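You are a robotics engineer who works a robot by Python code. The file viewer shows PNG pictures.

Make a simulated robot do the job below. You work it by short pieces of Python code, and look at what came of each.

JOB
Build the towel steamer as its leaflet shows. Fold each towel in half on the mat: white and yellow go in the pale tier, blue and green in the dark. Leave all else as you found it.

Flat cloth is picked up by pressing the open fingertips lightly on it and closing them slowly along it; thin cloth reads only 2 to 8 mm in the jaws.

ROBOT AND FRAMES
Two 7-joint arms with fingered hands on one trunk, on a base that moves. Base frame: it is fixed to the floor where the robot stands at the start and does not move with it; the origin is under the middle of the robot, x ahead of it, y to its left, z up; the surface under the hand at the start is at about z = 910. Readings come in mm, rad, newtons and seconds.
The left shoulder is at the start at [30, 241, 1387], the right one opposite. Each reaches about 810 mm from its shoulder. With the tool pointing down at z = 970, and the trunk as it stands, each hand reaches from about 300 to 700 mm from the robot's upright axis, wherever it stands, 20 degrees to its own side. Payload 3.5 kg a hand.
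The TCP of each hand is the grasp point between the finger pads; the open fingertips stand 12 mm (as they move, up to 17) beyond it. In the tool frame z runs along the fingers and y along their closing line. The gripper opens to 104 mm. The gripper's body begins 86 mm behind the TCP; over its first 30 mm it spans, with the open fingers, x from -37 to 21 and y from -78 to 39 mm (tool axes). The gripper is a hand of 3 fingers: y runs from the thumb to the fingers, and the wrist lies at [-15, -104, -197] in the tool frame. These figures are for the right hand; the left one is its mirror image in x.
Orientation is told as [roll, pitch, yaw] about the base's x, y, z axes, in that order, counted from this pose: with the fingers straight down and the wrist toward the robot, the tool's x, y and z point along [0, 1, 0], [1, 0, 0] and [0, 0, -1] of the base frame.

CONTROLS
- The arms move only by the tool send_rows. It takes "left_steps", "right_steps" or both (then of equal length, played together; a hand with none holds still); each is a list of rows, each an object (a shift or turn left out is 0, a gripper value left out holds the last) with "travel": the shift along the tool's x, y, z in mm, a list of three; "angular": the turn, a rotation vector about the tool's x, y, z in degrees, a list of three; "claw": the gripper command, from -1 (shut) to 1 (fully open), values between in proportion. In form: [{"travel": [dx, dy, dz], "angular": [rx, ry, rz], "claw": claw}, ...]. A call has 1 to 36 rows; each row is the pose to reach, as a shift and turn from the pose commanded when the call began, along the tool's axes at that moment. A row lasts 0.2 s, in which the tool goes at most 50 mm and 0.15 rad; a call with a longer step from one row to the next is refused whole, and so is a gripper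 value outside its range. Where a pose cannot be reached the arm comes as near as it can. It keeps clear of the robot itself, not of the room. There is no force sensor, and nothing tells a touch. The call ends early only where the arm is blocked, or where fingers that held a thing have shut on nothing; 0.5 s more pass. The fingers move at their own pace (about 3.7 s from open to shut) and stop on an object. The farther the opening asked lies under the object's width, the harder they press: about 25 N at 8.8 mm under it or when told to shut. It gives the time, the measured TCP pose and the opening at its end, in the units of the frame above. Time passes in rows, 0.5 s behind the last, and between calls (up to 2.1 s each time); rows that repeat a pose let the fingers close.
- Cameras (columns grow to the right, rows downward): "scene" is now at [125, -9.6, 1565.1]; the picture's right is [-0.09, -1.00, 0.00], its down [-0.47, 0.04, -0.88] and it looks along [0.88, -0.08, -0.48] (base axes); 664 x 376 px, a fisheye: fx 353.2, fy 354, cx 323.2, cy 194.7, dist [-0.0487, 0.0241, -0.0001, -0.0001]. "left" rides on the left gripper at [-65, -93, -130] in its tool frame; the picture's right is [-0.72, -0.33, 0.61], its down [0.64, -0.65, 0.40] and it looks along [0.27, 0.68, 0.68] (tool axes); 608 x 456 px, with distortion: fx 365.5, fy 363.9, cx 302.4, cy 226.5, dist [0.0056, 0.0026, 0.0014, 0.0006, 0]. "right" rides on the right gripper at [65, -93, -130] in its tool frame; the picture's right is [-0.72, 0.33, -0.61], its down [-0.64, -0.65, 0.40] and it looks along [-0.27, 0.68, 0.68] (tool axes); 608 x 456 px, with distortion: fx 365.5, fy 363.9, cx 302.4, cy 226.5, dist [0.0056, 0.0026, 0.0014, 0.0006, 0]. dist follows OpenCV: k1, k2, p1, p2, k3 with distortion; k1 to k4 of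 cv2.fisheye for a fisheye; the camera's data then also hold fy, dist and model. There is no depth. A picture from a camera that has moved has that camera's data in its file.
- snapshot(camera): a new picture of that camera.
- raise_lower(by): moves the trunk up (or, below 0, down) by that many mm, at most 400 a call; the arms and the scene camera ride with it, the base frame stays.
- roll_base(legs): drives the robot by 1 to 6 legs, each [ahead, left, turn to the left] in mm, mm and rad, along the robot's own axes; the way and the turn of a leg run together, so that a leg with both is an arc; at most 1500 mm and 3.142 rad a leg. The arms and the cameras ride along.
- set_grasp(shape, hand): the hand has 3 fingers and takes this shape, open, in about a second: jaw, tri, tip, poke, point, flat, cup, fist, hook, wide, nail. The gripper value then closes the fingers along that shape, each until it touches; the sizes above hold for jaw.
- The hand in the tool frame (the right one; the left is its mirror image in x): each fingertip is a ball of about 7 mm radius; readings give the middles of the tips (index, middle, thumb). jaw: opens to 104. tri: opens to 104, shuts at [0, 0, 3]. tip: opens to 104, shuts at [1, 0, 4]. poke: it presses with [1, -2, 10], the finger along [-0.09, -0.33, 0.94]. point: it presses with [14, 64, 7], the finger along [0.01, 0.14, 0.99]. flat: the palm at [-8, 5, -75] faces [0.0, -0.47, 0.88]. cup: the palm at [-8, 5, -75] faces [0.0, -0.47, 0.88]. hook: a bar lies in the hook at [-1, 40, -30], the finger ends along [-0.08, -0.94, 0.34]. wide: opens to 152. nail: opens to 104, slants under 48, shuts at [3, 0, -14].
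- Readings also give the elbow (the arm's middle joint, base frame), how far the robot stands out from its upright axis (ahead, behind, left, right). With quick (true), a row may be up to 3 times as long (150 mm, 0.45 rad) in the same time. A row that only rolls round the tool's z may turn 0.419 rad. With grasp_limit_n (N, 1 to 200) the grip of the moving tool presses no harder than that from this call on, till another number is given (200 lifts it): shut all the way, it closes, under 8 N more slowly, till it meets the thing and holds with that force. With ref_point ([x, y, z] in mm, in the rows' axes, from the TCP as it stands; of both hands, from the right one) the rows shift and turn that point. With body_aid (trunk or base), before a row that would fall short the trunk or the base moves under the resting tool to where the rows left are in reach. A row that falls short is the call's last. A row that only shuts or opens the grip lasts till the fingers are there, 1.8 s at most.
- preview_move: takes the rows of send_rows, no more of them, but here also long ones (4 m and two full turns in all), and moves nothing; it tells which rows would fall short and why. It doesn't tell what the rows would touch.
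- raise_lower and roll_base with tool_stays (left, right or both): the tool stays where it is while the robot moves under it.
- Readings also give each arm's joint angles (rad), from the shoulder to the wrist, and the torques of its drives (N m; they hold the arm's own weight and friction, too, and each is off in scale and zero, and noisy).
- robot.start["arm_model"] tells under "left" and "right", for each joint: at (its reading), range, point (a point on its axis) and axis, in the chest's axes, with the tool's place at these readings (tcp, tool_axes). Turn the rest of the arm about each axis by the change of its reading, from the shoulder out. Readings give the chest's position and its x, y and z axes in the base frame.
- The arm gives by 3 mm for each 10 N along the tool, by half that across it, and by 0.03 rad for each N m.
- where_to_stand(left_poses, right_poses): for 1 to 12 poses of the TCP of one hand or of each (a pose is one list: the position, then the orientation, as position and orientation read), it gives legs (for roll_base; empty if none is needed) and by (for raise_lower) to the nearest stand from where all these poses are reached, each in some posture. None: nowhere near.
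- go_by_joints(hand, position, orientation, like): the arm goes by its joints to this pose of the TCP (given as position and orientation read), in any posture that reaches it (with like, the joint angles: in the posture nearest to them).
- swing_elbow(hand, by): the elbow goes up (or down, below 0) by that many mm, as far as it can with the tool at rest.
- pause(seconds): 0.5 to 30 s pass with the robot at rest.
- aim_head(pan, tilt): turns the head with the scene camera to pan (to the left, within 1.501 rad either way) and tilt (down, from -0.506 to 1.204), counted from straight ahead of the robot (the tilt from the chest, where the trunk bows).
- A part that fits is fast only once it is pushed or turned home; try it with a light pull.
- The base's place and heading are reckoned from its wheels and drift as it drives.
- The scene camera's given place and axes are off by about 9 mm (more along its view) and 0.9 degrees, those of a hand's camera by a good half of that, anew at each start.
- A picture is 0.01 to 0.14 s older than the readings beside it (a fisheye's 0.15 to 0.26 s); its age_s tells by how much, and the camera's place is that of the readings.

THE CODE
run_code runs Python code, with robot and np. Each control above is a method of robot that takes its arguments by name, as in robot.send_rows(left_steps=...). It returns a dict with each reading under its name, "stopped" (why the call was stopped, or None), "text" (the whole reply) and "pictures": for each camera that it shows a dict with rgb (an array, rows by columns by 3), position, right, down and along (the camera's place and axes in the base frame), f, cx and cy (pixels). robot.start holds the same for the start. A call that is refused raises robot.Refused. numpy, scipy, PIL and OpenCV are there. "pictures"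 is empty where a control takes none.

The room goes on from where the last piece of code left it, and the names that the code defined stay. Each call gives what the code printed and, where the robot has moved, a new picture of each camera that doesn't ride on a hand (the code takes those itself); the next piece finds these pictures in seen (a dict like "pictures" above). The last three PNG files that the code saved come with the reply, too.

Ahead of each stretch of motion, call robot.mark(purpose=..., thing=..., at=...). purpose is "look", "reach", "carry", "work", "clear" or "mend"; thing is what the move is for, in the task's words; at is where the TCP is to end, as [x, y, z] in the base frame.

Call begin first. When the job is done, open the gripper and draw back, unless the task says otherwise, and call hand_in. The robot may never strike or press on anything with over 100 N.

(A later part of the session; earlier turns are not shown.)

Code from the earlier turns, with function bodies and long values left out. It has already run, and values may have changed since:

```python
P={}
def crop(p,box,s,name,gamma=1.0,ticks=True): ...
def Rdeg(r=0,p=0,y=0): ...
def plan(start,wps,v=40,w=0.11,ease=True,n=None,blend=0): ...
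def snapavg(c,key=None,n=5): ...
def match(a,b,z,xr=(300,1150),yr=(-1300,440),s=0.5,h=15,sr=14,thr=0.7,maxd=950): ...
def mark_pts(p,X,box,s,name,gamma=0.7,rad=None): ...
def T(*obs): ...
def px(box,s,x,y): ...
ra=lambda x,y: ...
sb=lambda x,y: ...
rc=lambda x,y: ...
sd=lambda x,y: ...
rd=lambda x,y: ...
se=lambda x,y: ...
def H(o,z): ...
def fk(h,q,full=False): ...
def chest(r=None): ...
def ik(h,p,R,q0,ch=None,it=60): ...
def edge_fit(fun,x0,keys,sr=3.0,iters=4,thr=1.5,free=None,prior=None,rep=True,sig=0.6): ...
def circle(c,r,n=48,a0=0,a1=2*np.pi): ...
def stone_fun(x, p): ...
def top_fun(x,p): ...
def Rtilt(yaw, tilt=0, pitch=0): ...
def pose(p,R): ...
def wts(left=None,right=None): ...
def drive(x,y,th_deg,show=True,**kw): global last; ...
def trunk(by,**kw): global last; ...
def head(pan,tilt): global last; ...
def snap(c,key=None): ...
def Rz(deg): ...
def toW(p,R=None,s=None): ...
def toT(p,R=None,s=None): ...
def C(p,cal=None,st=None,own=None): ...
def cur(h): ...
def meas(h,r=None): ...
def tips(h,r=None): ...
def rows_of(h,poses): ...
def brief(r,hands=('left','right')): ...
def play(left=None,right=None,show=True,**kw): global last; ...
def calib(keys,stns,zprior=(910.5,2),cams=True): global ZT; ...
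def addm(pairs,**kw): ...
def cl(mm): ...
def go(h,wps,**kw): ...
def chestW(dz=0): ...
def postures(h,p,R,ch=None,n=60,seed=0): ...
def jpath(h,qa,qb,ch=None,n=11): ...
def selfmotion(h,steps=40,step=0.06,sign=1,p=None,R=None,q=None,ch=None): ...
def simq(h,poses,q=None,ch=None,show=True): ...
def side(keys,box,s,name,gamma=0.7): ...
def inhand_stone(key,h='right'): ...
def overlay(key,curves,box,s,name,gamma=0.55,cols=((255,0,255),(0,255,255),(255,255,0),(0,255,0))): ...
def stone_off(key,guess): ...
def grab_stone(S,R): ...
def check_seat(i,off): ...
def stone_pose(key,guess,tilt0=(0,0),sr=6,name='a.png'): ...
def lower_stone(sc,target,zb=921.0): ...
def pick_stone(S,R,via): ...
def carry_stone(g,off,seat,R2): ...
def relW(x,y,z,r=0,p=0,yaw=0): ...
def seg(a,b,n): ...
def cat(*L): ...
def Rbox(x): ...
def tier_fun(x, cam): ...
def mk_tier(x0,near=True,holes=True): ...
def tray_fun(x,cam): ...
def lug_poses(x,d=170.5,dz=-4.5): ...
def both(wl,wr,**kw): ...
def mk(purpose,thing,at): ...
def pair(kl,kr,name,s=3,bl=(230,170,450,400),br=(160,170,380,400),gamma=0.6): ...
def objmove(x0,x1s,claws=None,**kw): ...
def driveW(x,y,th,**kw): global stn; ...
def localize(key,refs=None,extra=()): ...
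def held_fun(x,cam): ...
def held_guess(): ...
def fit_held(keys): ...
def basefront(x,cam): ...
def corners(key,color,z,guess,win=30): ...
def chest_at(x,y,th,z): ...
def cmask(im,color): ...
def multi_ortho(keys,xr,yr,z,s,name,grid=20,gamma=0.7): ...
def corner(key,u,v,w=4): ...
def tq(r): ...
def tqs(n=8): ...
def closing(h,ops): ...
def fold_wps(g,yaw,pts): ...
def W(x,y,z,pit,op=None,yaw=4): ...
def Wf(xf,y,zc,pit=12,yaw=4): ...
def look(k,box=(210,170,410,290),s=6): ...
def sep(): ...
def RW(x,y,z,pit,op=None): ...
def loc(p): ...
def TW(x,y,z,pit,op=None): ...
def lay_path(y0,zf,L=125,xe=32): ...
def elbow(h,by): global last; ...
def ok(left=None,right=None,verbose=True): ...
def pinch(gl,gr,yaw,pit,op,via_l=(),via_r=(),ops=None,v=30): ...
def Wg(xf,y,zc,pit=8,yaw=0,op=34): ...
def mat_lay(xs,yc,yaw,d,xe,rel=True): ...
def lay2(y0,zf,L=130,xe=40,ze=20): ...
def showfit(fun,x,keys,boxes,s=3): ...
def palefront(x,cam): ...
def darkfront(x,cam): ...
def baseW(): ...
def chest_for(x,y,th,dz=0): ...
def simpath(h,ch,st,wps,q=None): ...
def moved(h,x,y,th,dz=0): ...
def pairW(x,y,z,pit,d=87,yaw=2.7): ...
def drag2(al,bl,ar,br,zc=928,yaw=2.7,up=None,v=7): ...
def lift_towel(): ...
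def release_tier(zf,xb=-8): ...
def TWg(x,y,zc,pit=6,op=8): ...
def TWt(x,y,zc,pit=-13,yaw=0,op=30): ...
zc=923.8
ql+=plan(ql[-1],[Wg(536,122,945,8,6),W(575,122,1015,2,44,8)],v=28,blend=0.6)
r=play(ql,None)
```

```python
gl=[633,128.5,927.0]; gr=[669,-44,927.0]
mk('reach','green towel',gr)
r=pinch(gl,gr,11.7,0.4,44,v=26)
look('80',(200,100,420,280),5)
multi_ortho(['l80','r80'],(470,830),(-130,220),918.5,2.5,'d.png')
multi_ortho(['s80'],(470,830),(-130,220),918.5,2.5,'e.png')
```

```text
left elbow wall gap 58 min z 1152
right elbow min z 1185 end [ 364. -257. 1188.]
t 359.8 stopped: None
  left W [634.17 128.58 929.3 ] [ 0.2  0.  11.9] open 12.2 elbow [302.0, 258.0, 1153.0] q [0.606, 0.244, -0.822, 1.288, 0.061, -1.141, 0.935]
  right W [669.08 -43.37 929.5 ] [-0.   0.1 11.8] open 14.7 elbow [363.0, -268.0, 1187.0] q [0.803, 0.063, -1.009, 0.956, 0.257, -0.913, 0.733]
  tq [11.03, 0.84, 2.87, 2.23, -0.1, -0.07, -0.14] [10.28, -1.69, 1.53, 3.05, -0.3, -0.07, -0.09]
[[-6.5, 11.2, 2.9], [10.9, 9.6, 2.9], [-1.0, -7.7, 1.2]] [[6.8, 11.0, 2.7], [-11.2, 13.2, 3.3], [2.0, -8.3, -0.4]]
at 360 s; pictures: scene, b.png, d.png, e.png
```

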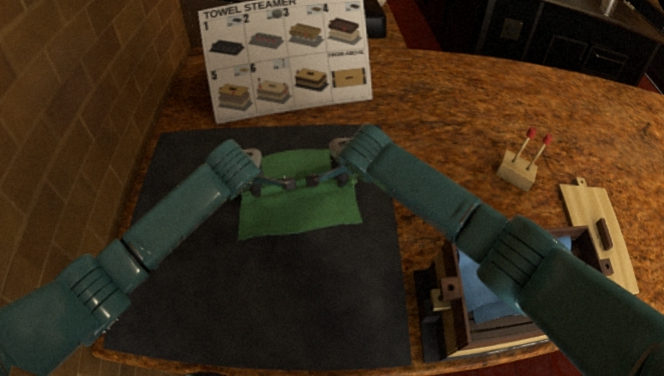

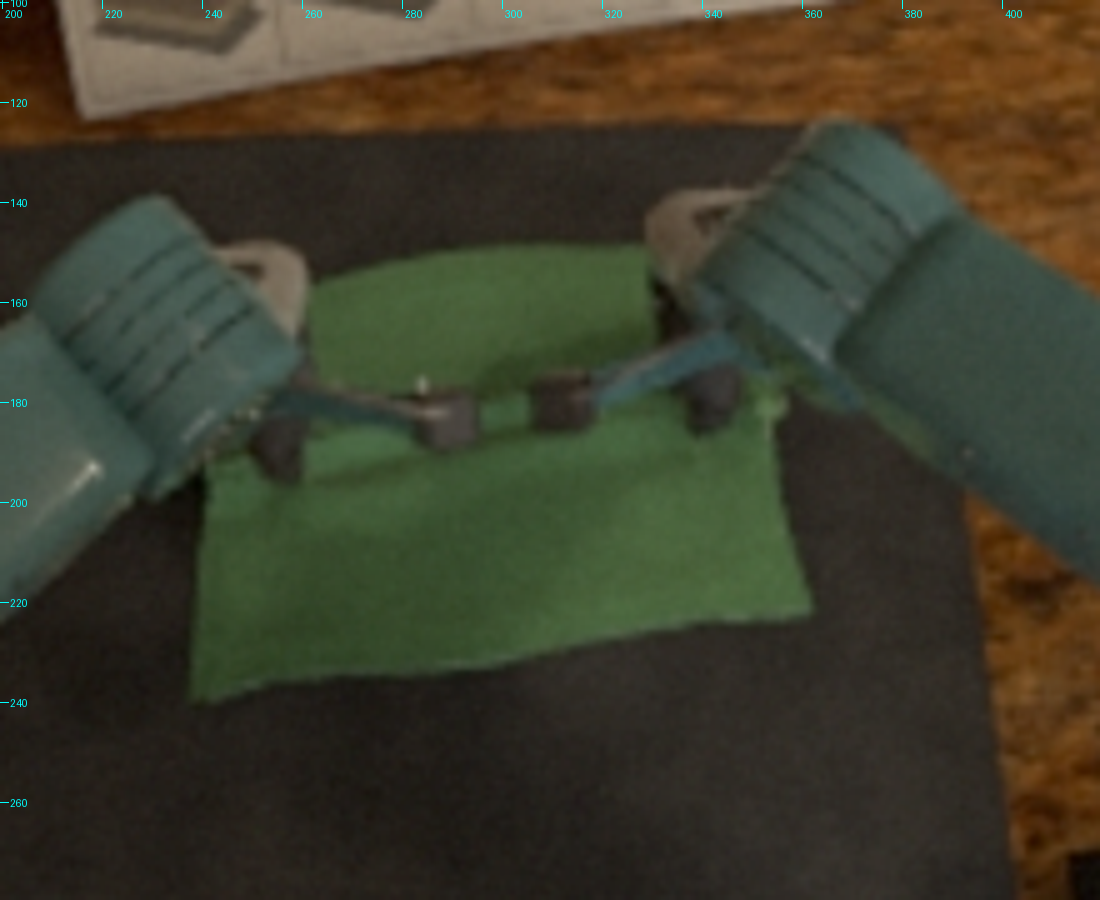

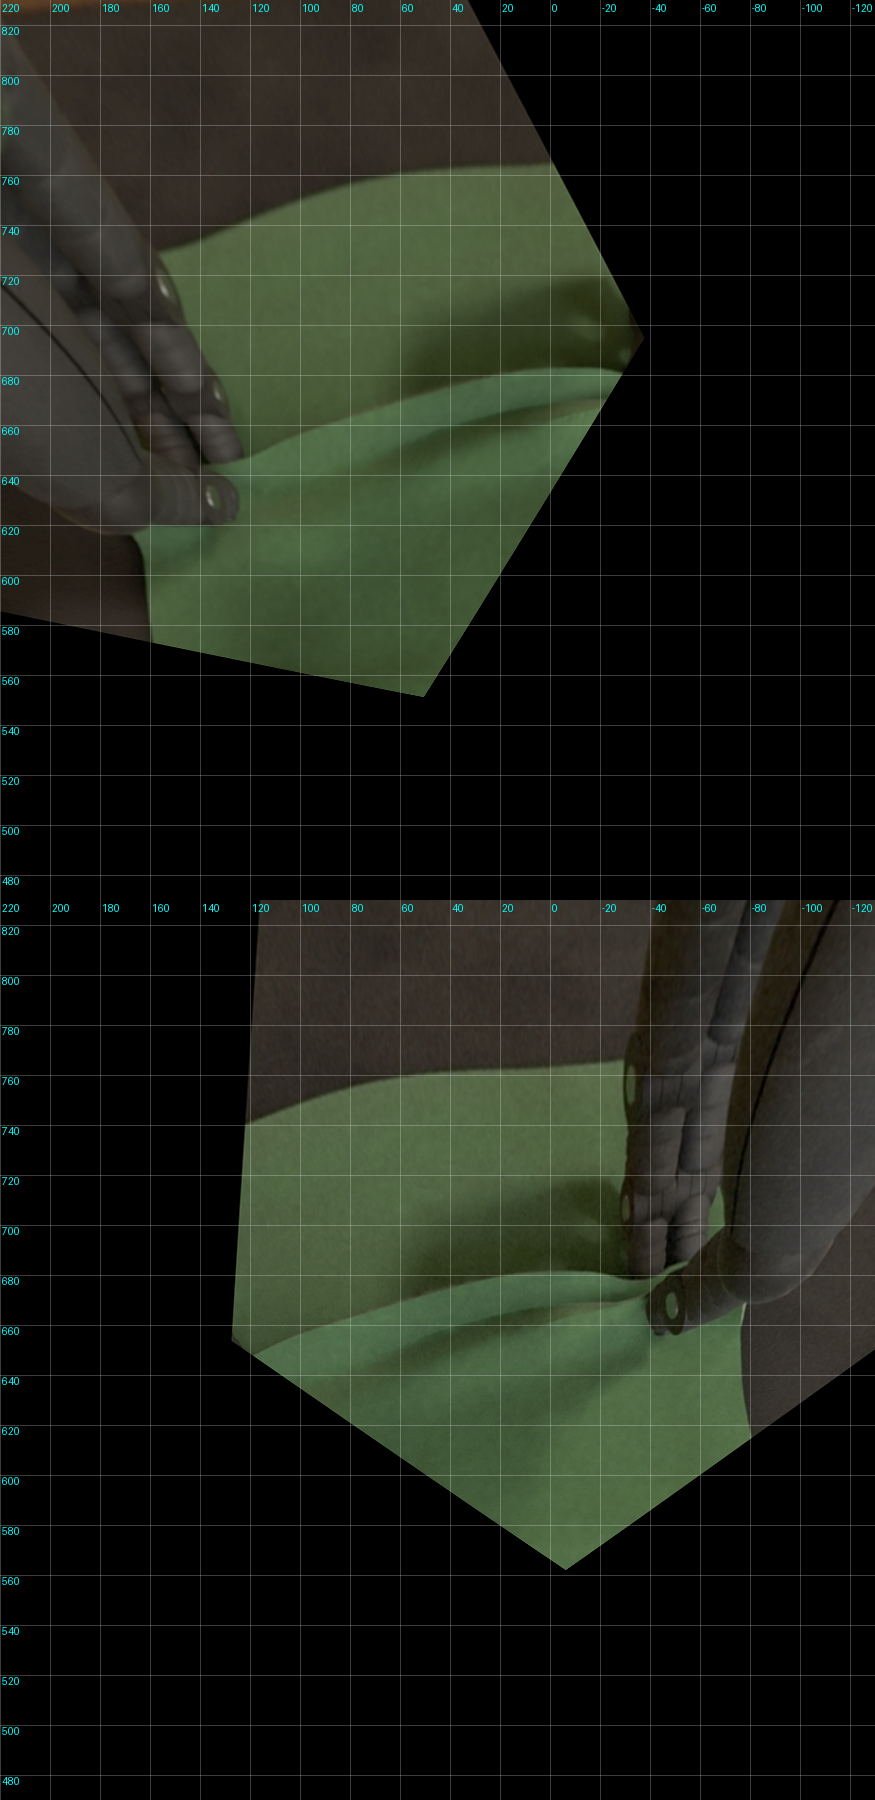

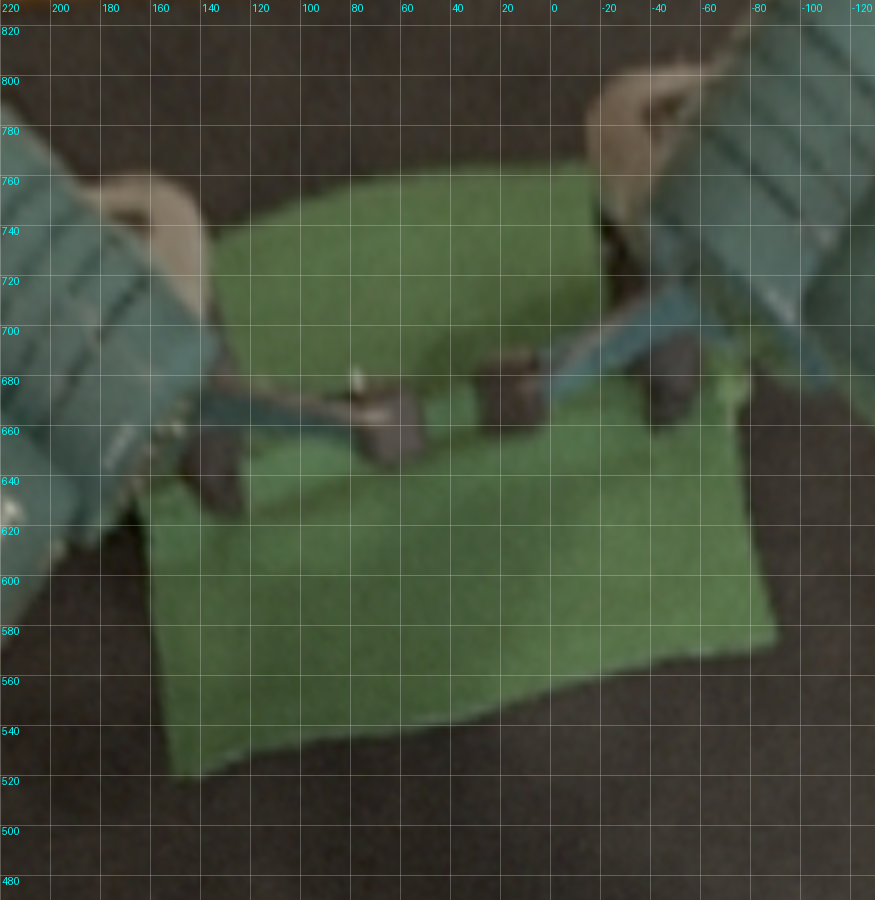

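```python
pl,Rl,_=cur('left'); pr,Rr,_=cur('right'); d=sep()/2-0.5; print(d)
a=pairW(630,32,1020,-5,d,9); b=pairW(585,10,1078,-11,d,5); c=pairW(545,-4,1080,-14,d,3)
ql,qr=both([(pl+[0,0,20],Rl),a[0],b[0],c[0]],[(pr+[0,0,20],Rr),a[1],b[1],c[1]],v=18,blend=0.5)
ok(ql,qr)
mk('work','green towel',qr[-1][0])
r=play(ql,qr); tq(r); print(r['left_fingertips'],r['right_fingertips'])
look('81',(200,80,460,260),4)
```

```text
87.60824308769295
left elbow wall gap 49 min z 1144
right elbow min z 1157 end [ 309. -363. 1157.]
t 363.5 stopped: None
  left W [ 540.6    82.95 1079.2 ] [  0.1 -14.2   3.2] open 8.6 elbow [263.0, 301.0, 1143.0] q [0.482, 0.4, -0.894, 2.128, -0.115, -1.557, 0.956]
  right W [ 549.44  -91.33 1080.2 ] [  0.1 -14.1   3.1] open 12.2 elbow [310.0, -376.0, 1159.9] q [0.595, 0.422, -1.023, 2.103, -0.068, -1.578, 1.072]
  tq [10.99, -0.04, 4.46, 2.76, -0.77, 0.27, -0.1] [8.14, 0.1, 3.37, 4.51, -0.87, 0.2, 0.04]
[[-5.8, 10.0, 3.0], [10.9, 9.6, 2.9], [-0.4, -5.9, 0.8]] [[6.8, 11.0, 2.7], [-10.8, 11.7, 3.0], [2.3, -7.0, 1.5]]
at 365 s; pictures: scene, a.png, b.png
```

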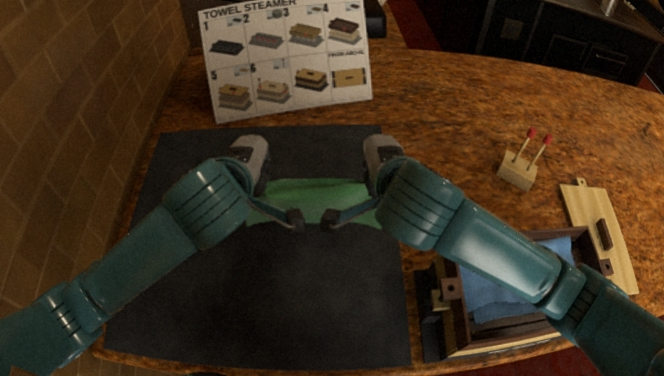

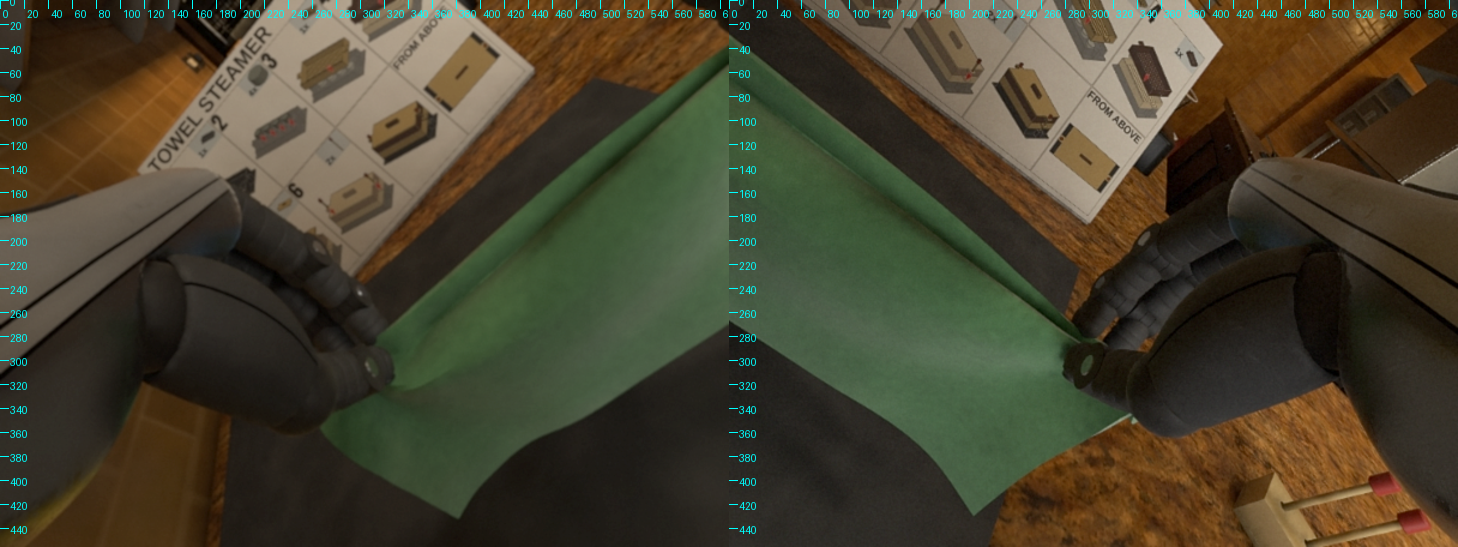

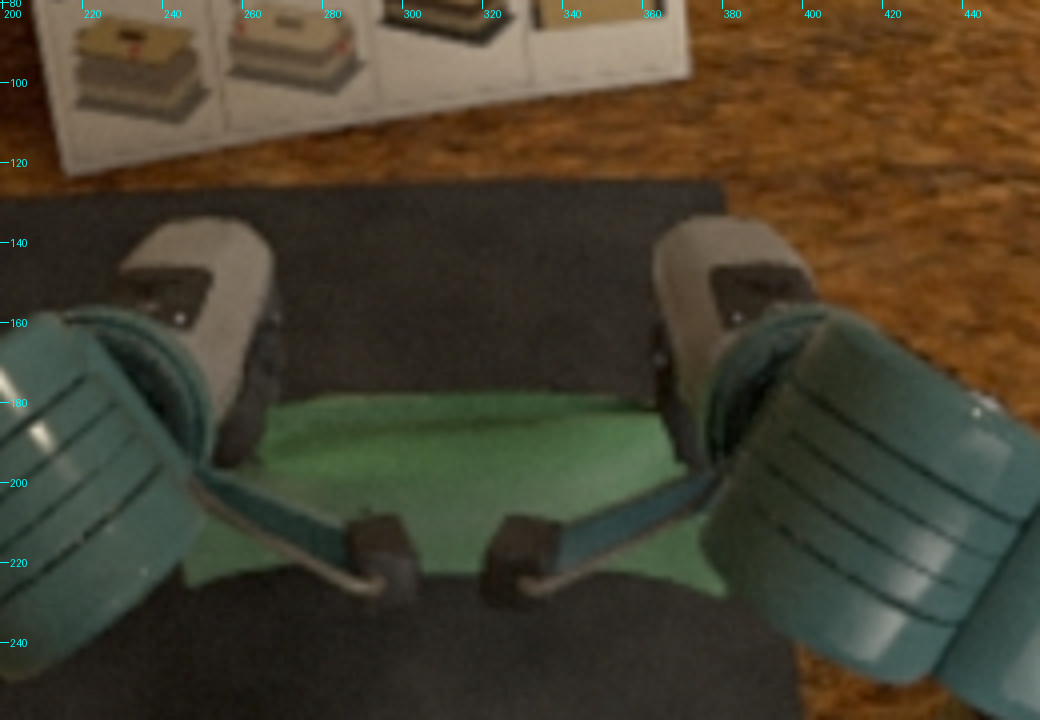

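```python
ql,qr=mat_lay(545,-4,3,d,697)
ok(ql,qr)
mk('work','green towel',[701,-84,941])
r=play(ql,qr); tq(r)
look('82',(220,120,420,260),5)
multi_ortho(['l82','r82','s82'],(530,760),(-160,170),922,2.7,'d.png')
```

```text
left elbow wall gap 49 min z 1141
right elbow min z 1157 end [ 385. -272. 1213.]
t 371.3 stopped: None
  left W [679.48  91.51 980.  ] [0.2 6.1 3.1] open 34.6 elbow [360.0, 225.0, 1202.0] q [0.857, 0.127, -0.845, 1.042, 0.323, -1.169, 0.681]
  right W [687.64 -84.08 979.6 ] [0.  6.4 3.1] open 31.7 elbow [384.0, -282.0, 1210.0] q [0.901, 0.108, -0.929, 1.0, 0.37, -1.15, 0.728]
  tq [15.95, -1.96, 4.01, 3.43, -0.19, 0.38, -0.09] [13.42, -2.48, 2.86, 4.26, -0.21, 0.25, -0.06]
at 371 s; pictures: scene, a.png, b.png, d.png
```

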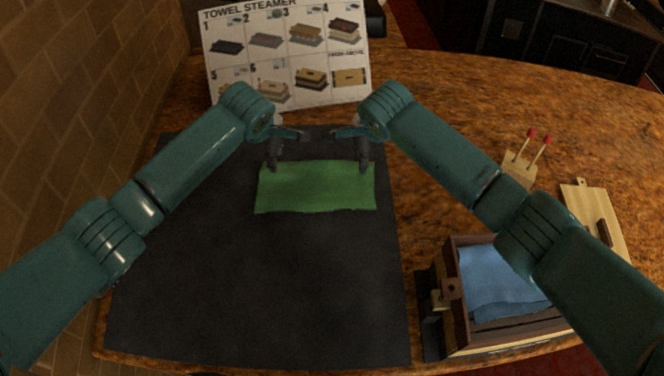

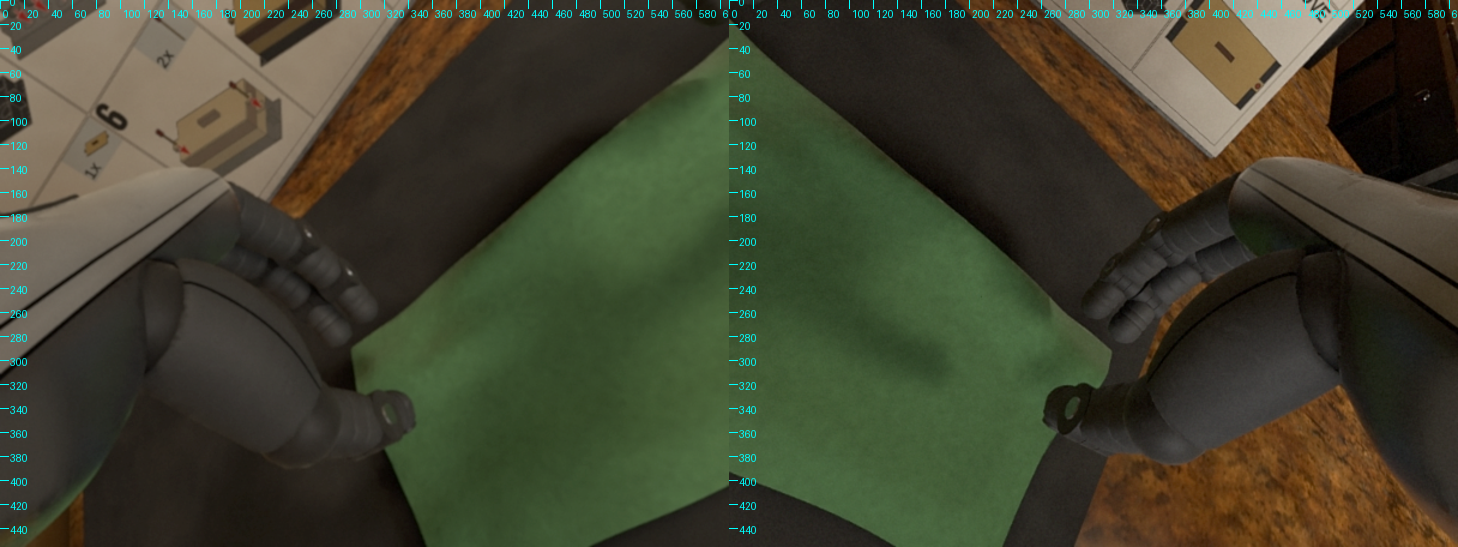

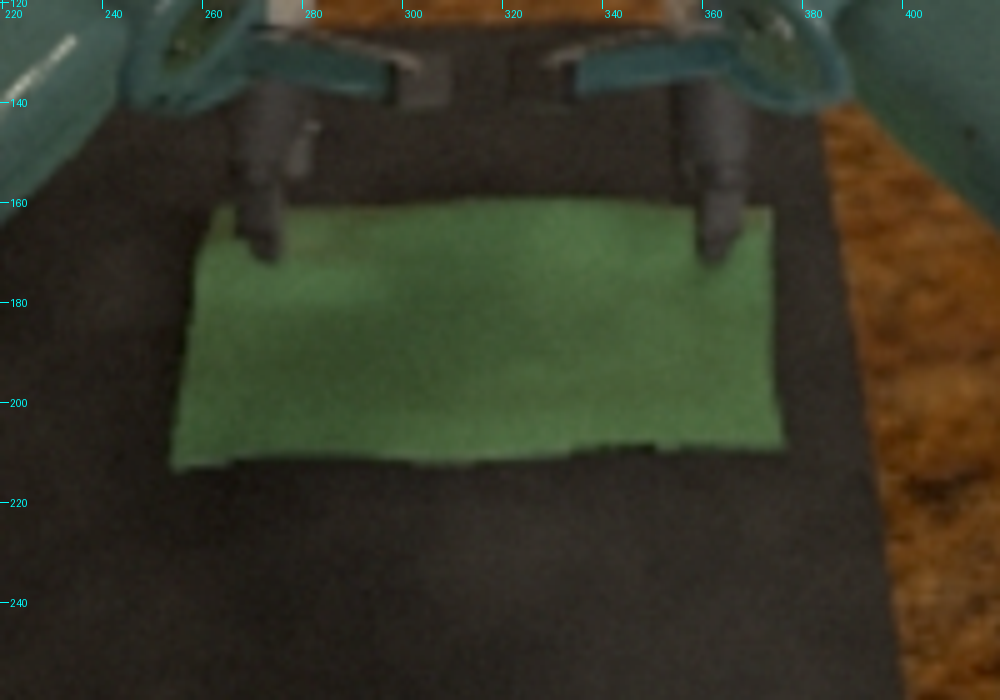

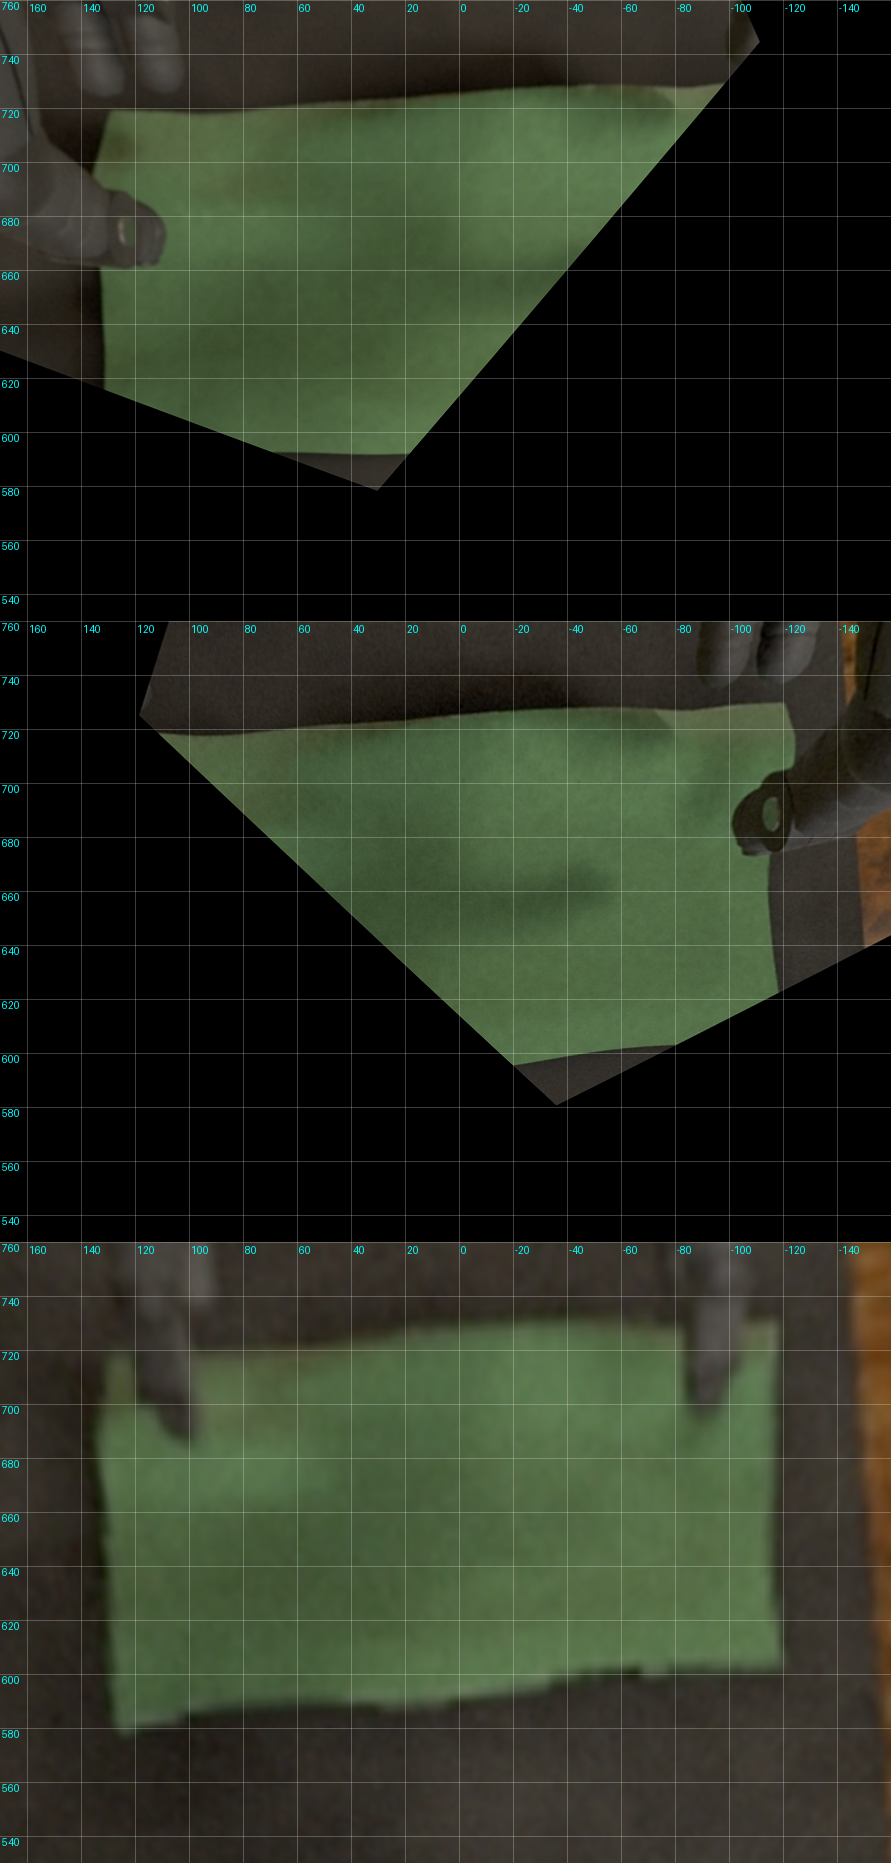

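```python
def pinch2(gl,gr,yaw,pit,op,sl,sr,v=18):
    ql,qr=both([W(gl[0],gl[1],gl[2]+22,pit,op,yaw),W(gl[0],gl[1],gl[2]+7,pit,op,yaw)],[W(gr[0],gr[1],gr[2]+22,pit,op,yaw),W(gr[0],gr[1],gr[2]+7,pit,op,yaw)],v=v,blend=0.4)
    R=Rdeg(0,pit,yaw); u=Rz(yaw)@[1,0,0]
    for q,g,s in ((ql,gl,sl),(qr,gr,sr)):
        g=np.array(g,float)
        q+=[(g+[0,0,dz],R,cl(op)) for dz in (3,0,0)]
        q+=[(g-u*s*f,R,cl(o)) for o,f in zip([28,22,16,10,0,0,0],[0.1,0.3,0.55,0.8,1,1,1])]
    ok(ql,qr); r=play(ql,qr,grasp_limit_n=15); tq(r); print(r['left_fingertips'],r['right_fingertips']); return r
gl=[701,92,929]; gr=[710.5,-81,929]
mk('reach','green towel',gr)
r=pinch2(gl,gr,3,6.5,34,4,10)
look('83',(220,120,420,260),5)
multi_ortho(['s83'],(530,760),(-160,170),922,2.7,'d.png')
```

```text
left elbow wall gap 135 min z 1203
right elbow min z 1212 end [ 386. -231. 1220.]
t 374.8 stopped: None
  left W [698.57  92.63 930.5 ] [0.2 6.  3.1] open 11.8 elbow [372.0, 186.0, 1216.0] q [0.916, -0.003, -0.845, 0.634, 0.325, -0.902, 0.611]
  right W [701.7  -81.05 932.2 ] [0.1 6.2 3.2] open 15.7 elbow [396.0, -252.1, 1231.0] q [1.002, 0.021, -1.185, 0.639, 0.553, -0.871, 0.766]
  tq [13.7, -1.26, 1.5, 2.34, -0.01, -0.09, -0.1] [10.38, -1.72, 1.07, 2.22, 0.0, -0.24, -0.13]
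[[-5.4, 9.7, 3.1], [10.8, 10.0, 2.2], [-2.1, -5.9, 0.2]] [[5.3, 12.1, 3.3], [-10.6, 14.7, 4.0], [1.7, -6.4, 0.0]]
at 375 s; pictures: scene, a.png, b.png, d.png
```

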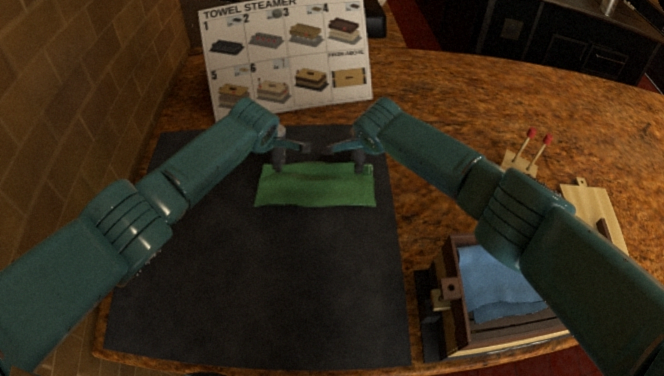

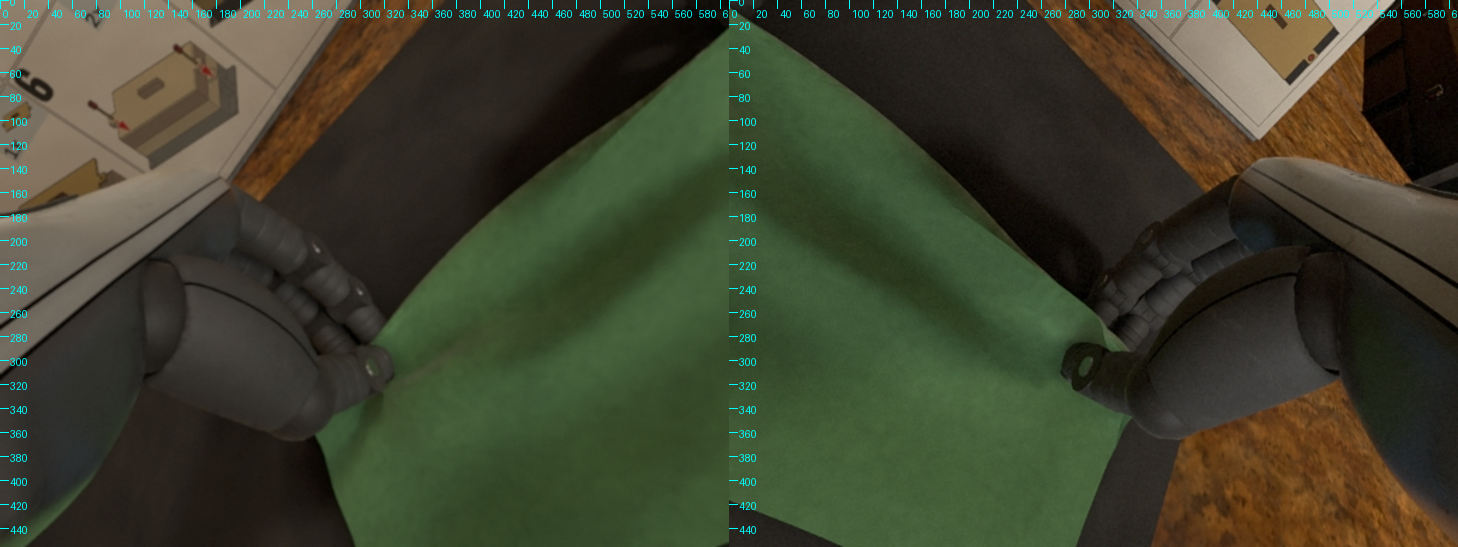

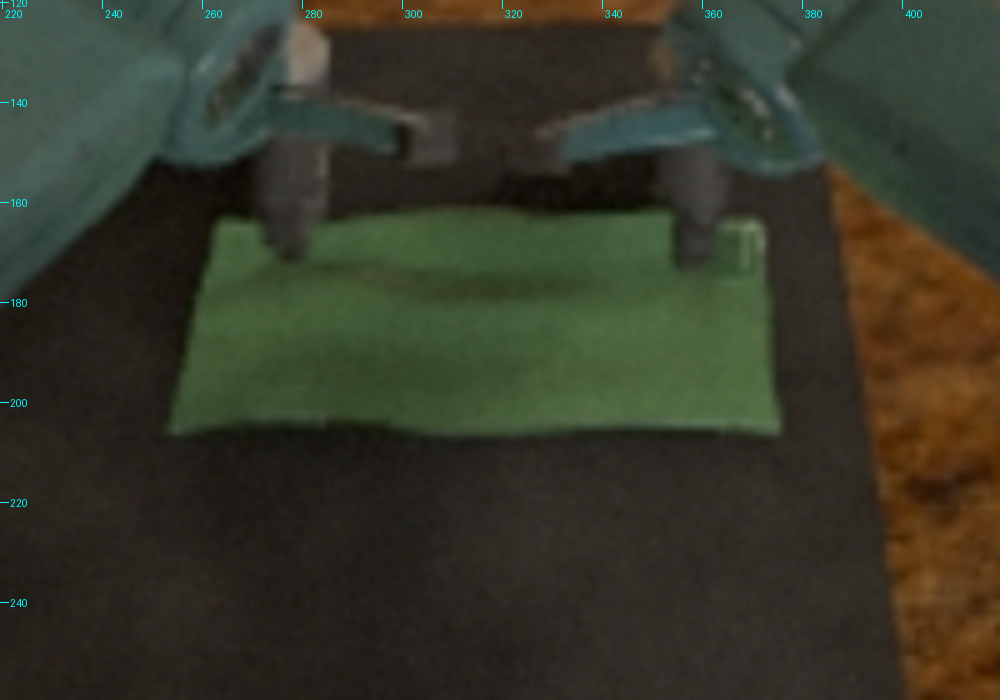

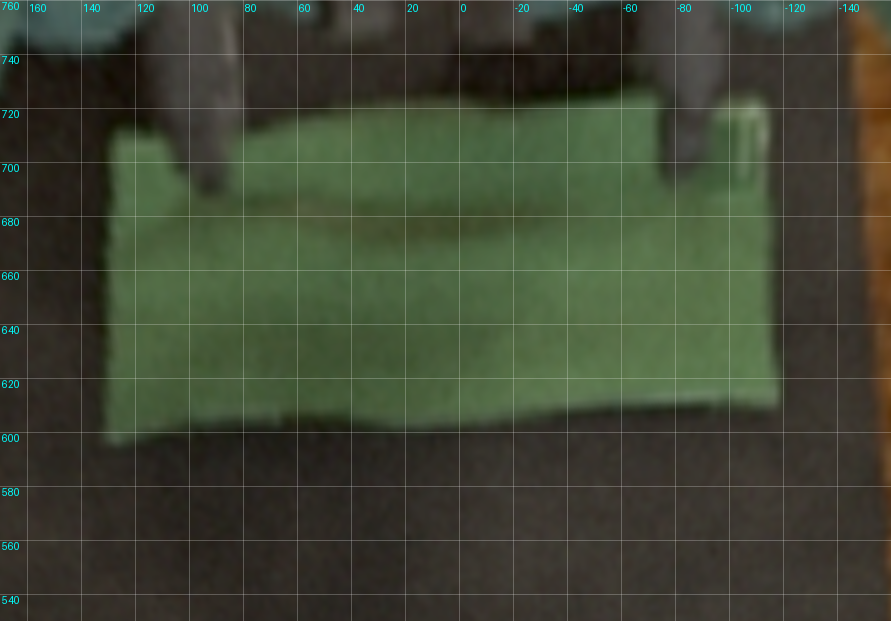

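```python
ql,qr=lift_towel()
ok(ql,qr)
mk('carry','green towel',qr[-1][0])
r=play(ql,qr); tq(r); print(r['left_fingertips'],r['right_fingertips'])
look('84',(200,60,460,240),4)
```

```text
left elbow wall gap 59 min z 1164
right elbow min z 1216 end [ 386. -381. 1252.]
t 378.7 stopped: None
  left W [ 543.91   76.3  1210.  ] [  0.5 -22.1   2.8] open 3.5 elbow [326.0, 284.0, 1182.0] q [0.735, 0.332, -0.866, 2.309, -0.047, -1.857, 0.892]
  right W [ 553.83  -96.26 1210.6 ] [  0.2 -22.2   3.2] open 12.2 elbow [383.0, -393.0, 1248.0] q [1.014, 0.494, -1.14, 2.306, 0.164, -1.82, 1.23]
  tq [11.51, -1.26, 4.2, 1.62, -0.69, 0.58, -0.14] [9.86, -0.81, 4.23, 2.36, -0.81, 0.19, 0.02]
[[-7.3, 11.3, 5.6], [12.2, 8.5, 3.2], [-2.3, -4.7, 0.1]] [[5.9, 12.0, 4.6], [-10.5, 14.2, 4.4], [2.7, -5.3, 1.1]]
at 380 s; pictures: scene, a.png, b.png
```

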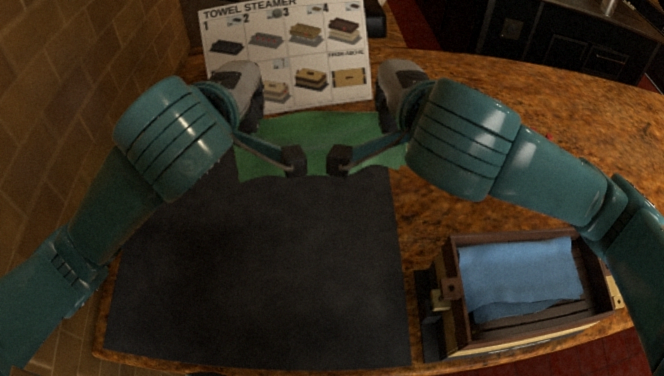

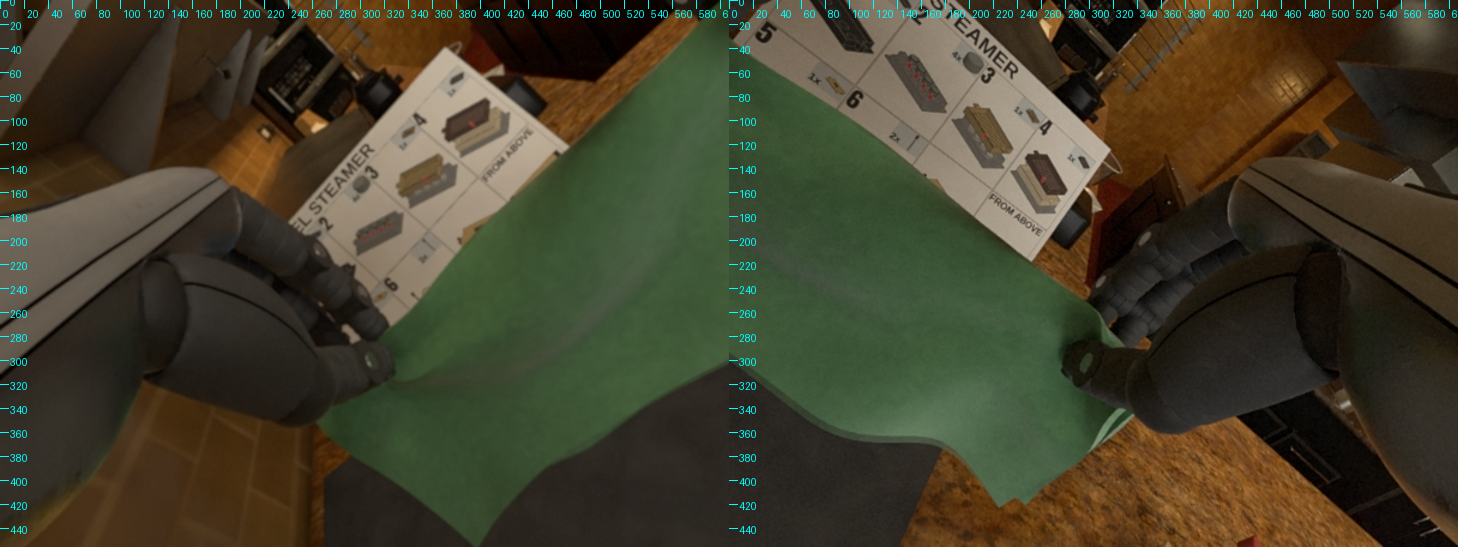

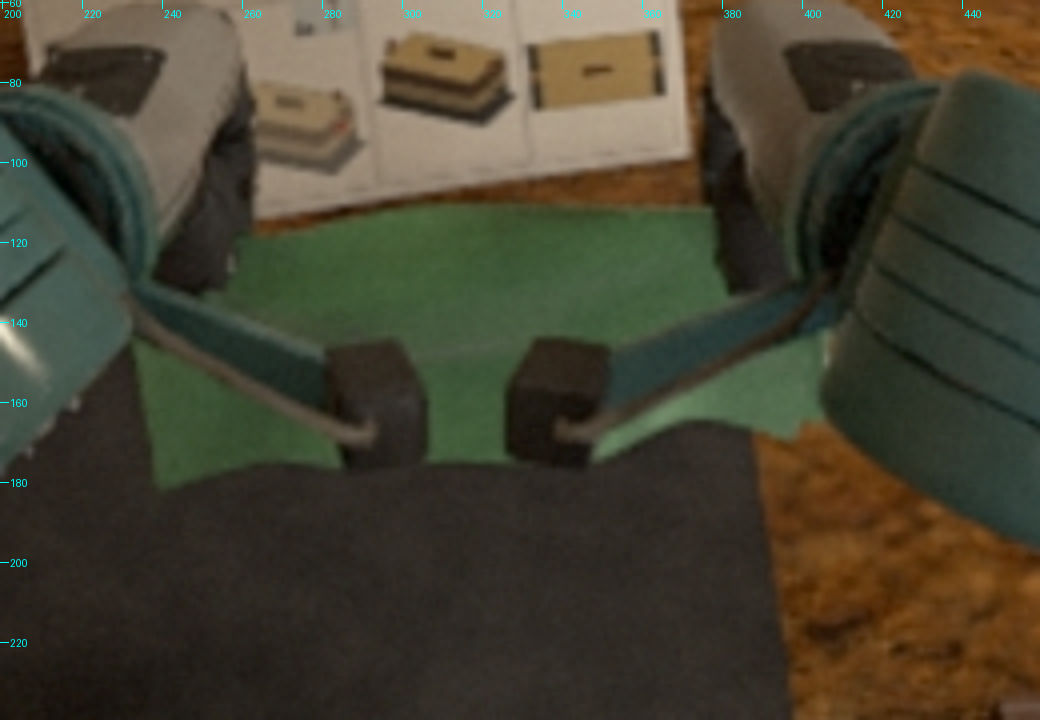

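```python
mk('carry','green towel',TW(-50,-90,1210,-22)[0])
r=driveW(-101,-408,4.4)
look('85',(200,60,460,280),4)
localize('s85'); print(baseW())
print(loc(meas('left')[0]),loc(meas('right')[0]))
crop(P['r85'],(0,260,380,456),3,'c.png',0.6)
```

```text
t 383.4 stopped: None
  left W [ 335.   -274.25 1209.  ] [  0.4 -22.5   4.3] open 3.5 elbow [104.0, -69.0, 1181.0] q [0.731, 0.335, -0.869, 2.313, -0.056, -1.85, 0.895]
  right W [ 349.11 -446.74 1209.9 ] [  0.  -22.    4.7] open 12.2 elbow [179.0, -745.0, 1248.0] q [1.014, 0.494, -1.14, 2.302, 0.168, -1.82, 1.229]
  base [-108.8, -399.1, 0.057] chest [-99.2, -398.9, 1392.0]
s85-s2 n=107 0.04; s85-s3 n=123 0.04; s85-s4 n=48 0.04; s85-s5 n=80 0.04; s85-r1 n=89 0.05; s85-r2 n=62 0.05; 
stn {14: [4.05, 15.71, 1.1]} own {'s85': [-0.0, -0.25, -0.35, -0.0, -0.0, 0.0]}
(np.float64(-104.19125431573653), np.float64(-394.07683875012333), np.float64(4.361881536818563))
[ -54.87  107.74 1209.  ] [ -52.49  -65.31 1209.9 ]
at 385 s; pictures: scene, a.png, b.png, c.png
```

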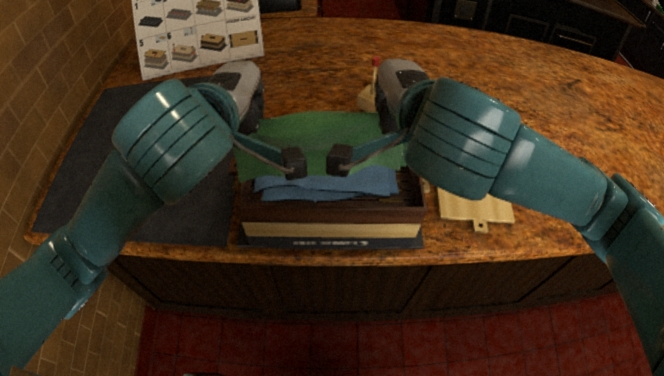

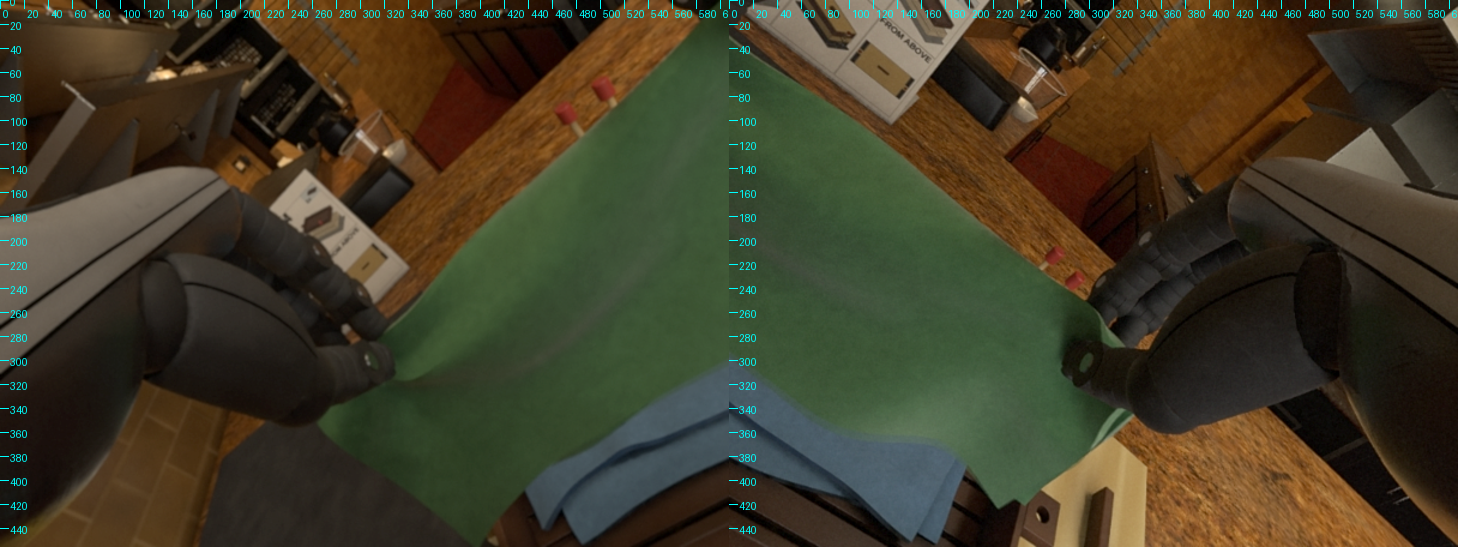

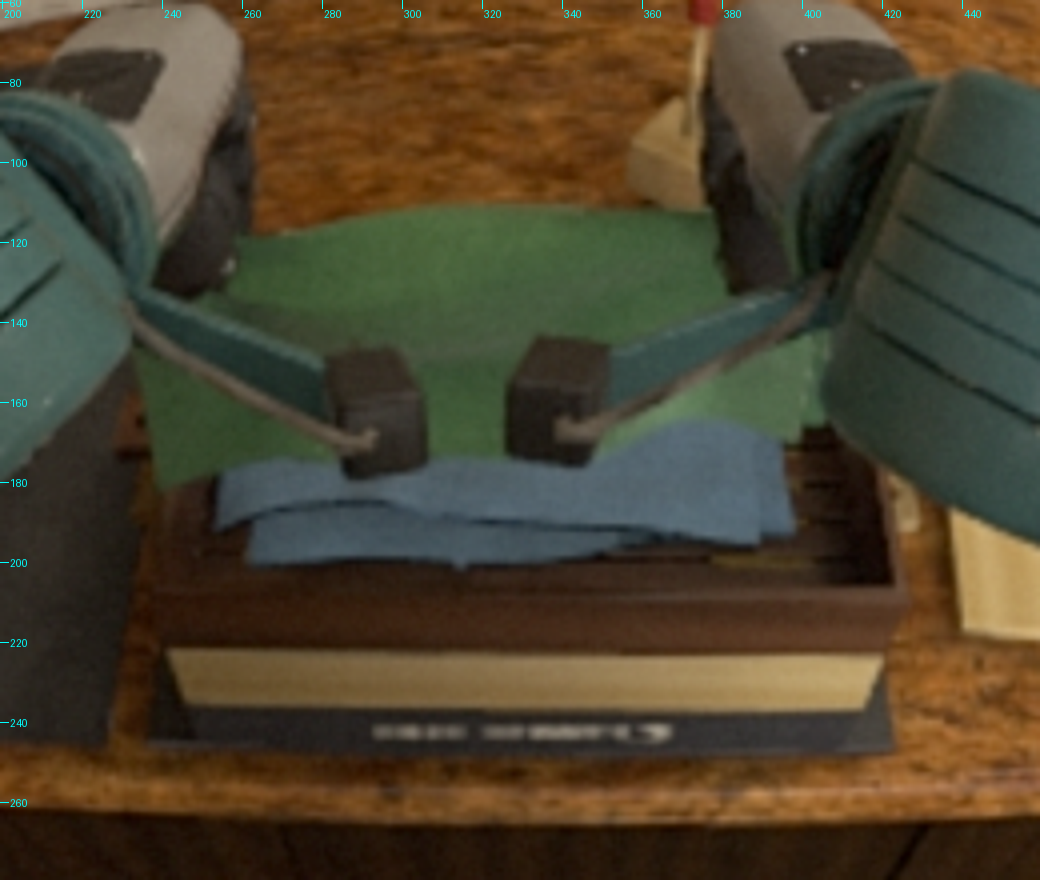

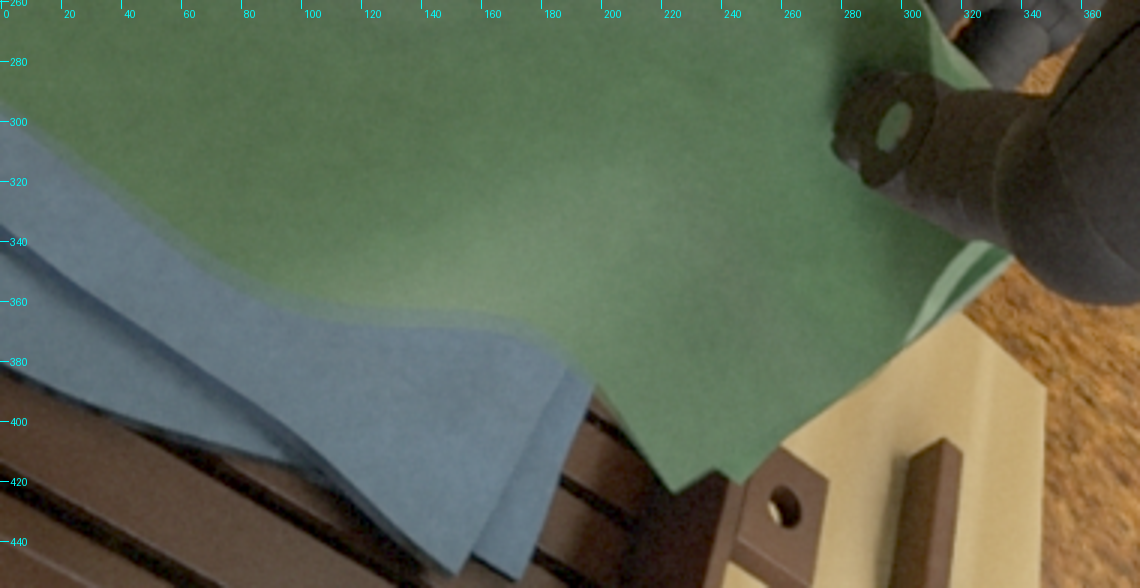

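```python
snapavg('right','r85',2); snapavg('left','l85',2)
for n,a,k,b in (('L',(239,182),'l85',(398,456)),('R top',(398,170),'r85',(224,424)),('R bot',(405,166),'r85',(246,421)),('R bump',(374,164.5),'r85',(175,368)),('L bump',(268,174),'l85',(455,390))):
    p,e=T(('s85',)+a,(k,)+b); print(n,loc(p),e)
# hem middle: scene row 174.5 against right camera's hem
for b in ((0,298),(40,325),(80,355),(120,366)):
    best=min(((T(('s85',u,174.5 if u<347 else 174.5-(u-347)*0.55),('r85',)+b)) for u in np.arange(305,365,1.)),key=lambda t:t[1][0]); print(b,loc(best[0]),best[1])
```

```text
L [ -76.54  139.73 1102.85] [0.2, 0.2]
R top [ -62.78  -97.53 1116.75] [0.5, 0.5]
R bot [ -57.07 -108.5  1120.47] [0.1, 0.1]
R bump [ -25.13  -67.84 1083.98] [0.3, 0.3]
L bump [ -45.42  100.51 1081.7 ] [0.9, 0.9]
(0, 298) [ -68.02   30.88 1110.3 ] [0.2, 0.2]
(40, 325) [ -76.92    9.05 1122.18] [0.1, 0.1]
(80, 355) [ -88.04  -11.6  1136.42] [0.1, 0.1]
(120, 366) [ -84.93  -27.03 1139.37] [0.4, 0.4]
at 385 s; pictures: none, as the robot has not moved
```

```python
d=sep()/2; y0=3
pts=[(-52,1180,-20),(-54,1150,-18),(-54,1134,-17),(-36,1112,-15),(0,1079,-12),(31,1051,-9),(41,1038,-8)]
ql,qr=both([TW(x,y0+d,z,p) for x,z,p in pts],[TW(x,y0-d,z,p) for x,z,p in pts],v=13,blend=0.5)
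ok(ql,qr)
mk('carry','green towel',qr[-1][0])
r=play(ql,qr); tq(r); print(loc(meas('left')[0]),loc(meas('right')[0]))
look('86',(200,120,460,280),4)
```

```text
left elbow wall gap 412 min z 1158
right elbow min z 1219 end [ 176. -722. 1219.]
t 390.0 stopped: None
  left W [ 433.13 -285.48 1039.  ] [ 0.1 -8.3  4.3] open 3.8 elbow [102.0, -100.0, 1168.0] q [0.695, 0.234, -0.885, 1.583, 0.052, -1.325, 0.89]
  right W [ 446.32 -457.26 1038.1 ] [-0.1 -8.   4.2] open 11.8 elbow [164.0, -733.0, 1219.0] q [0.906, 0.447, -1.197, 1.632, 0.257, -1.258, 1.145]
  tq [13.09, -0.86, 3.94, 3.45, -0.49, 0.39, -0.05] [11.64, -0.6, 4.49, 3.16, -0.66, 0.21, -0.01]
[  39.4    87.46 1039.  ] [  40.43  -84.83 1038.1 ]
at 392 s; pictures: scene, a.png, b.png
```

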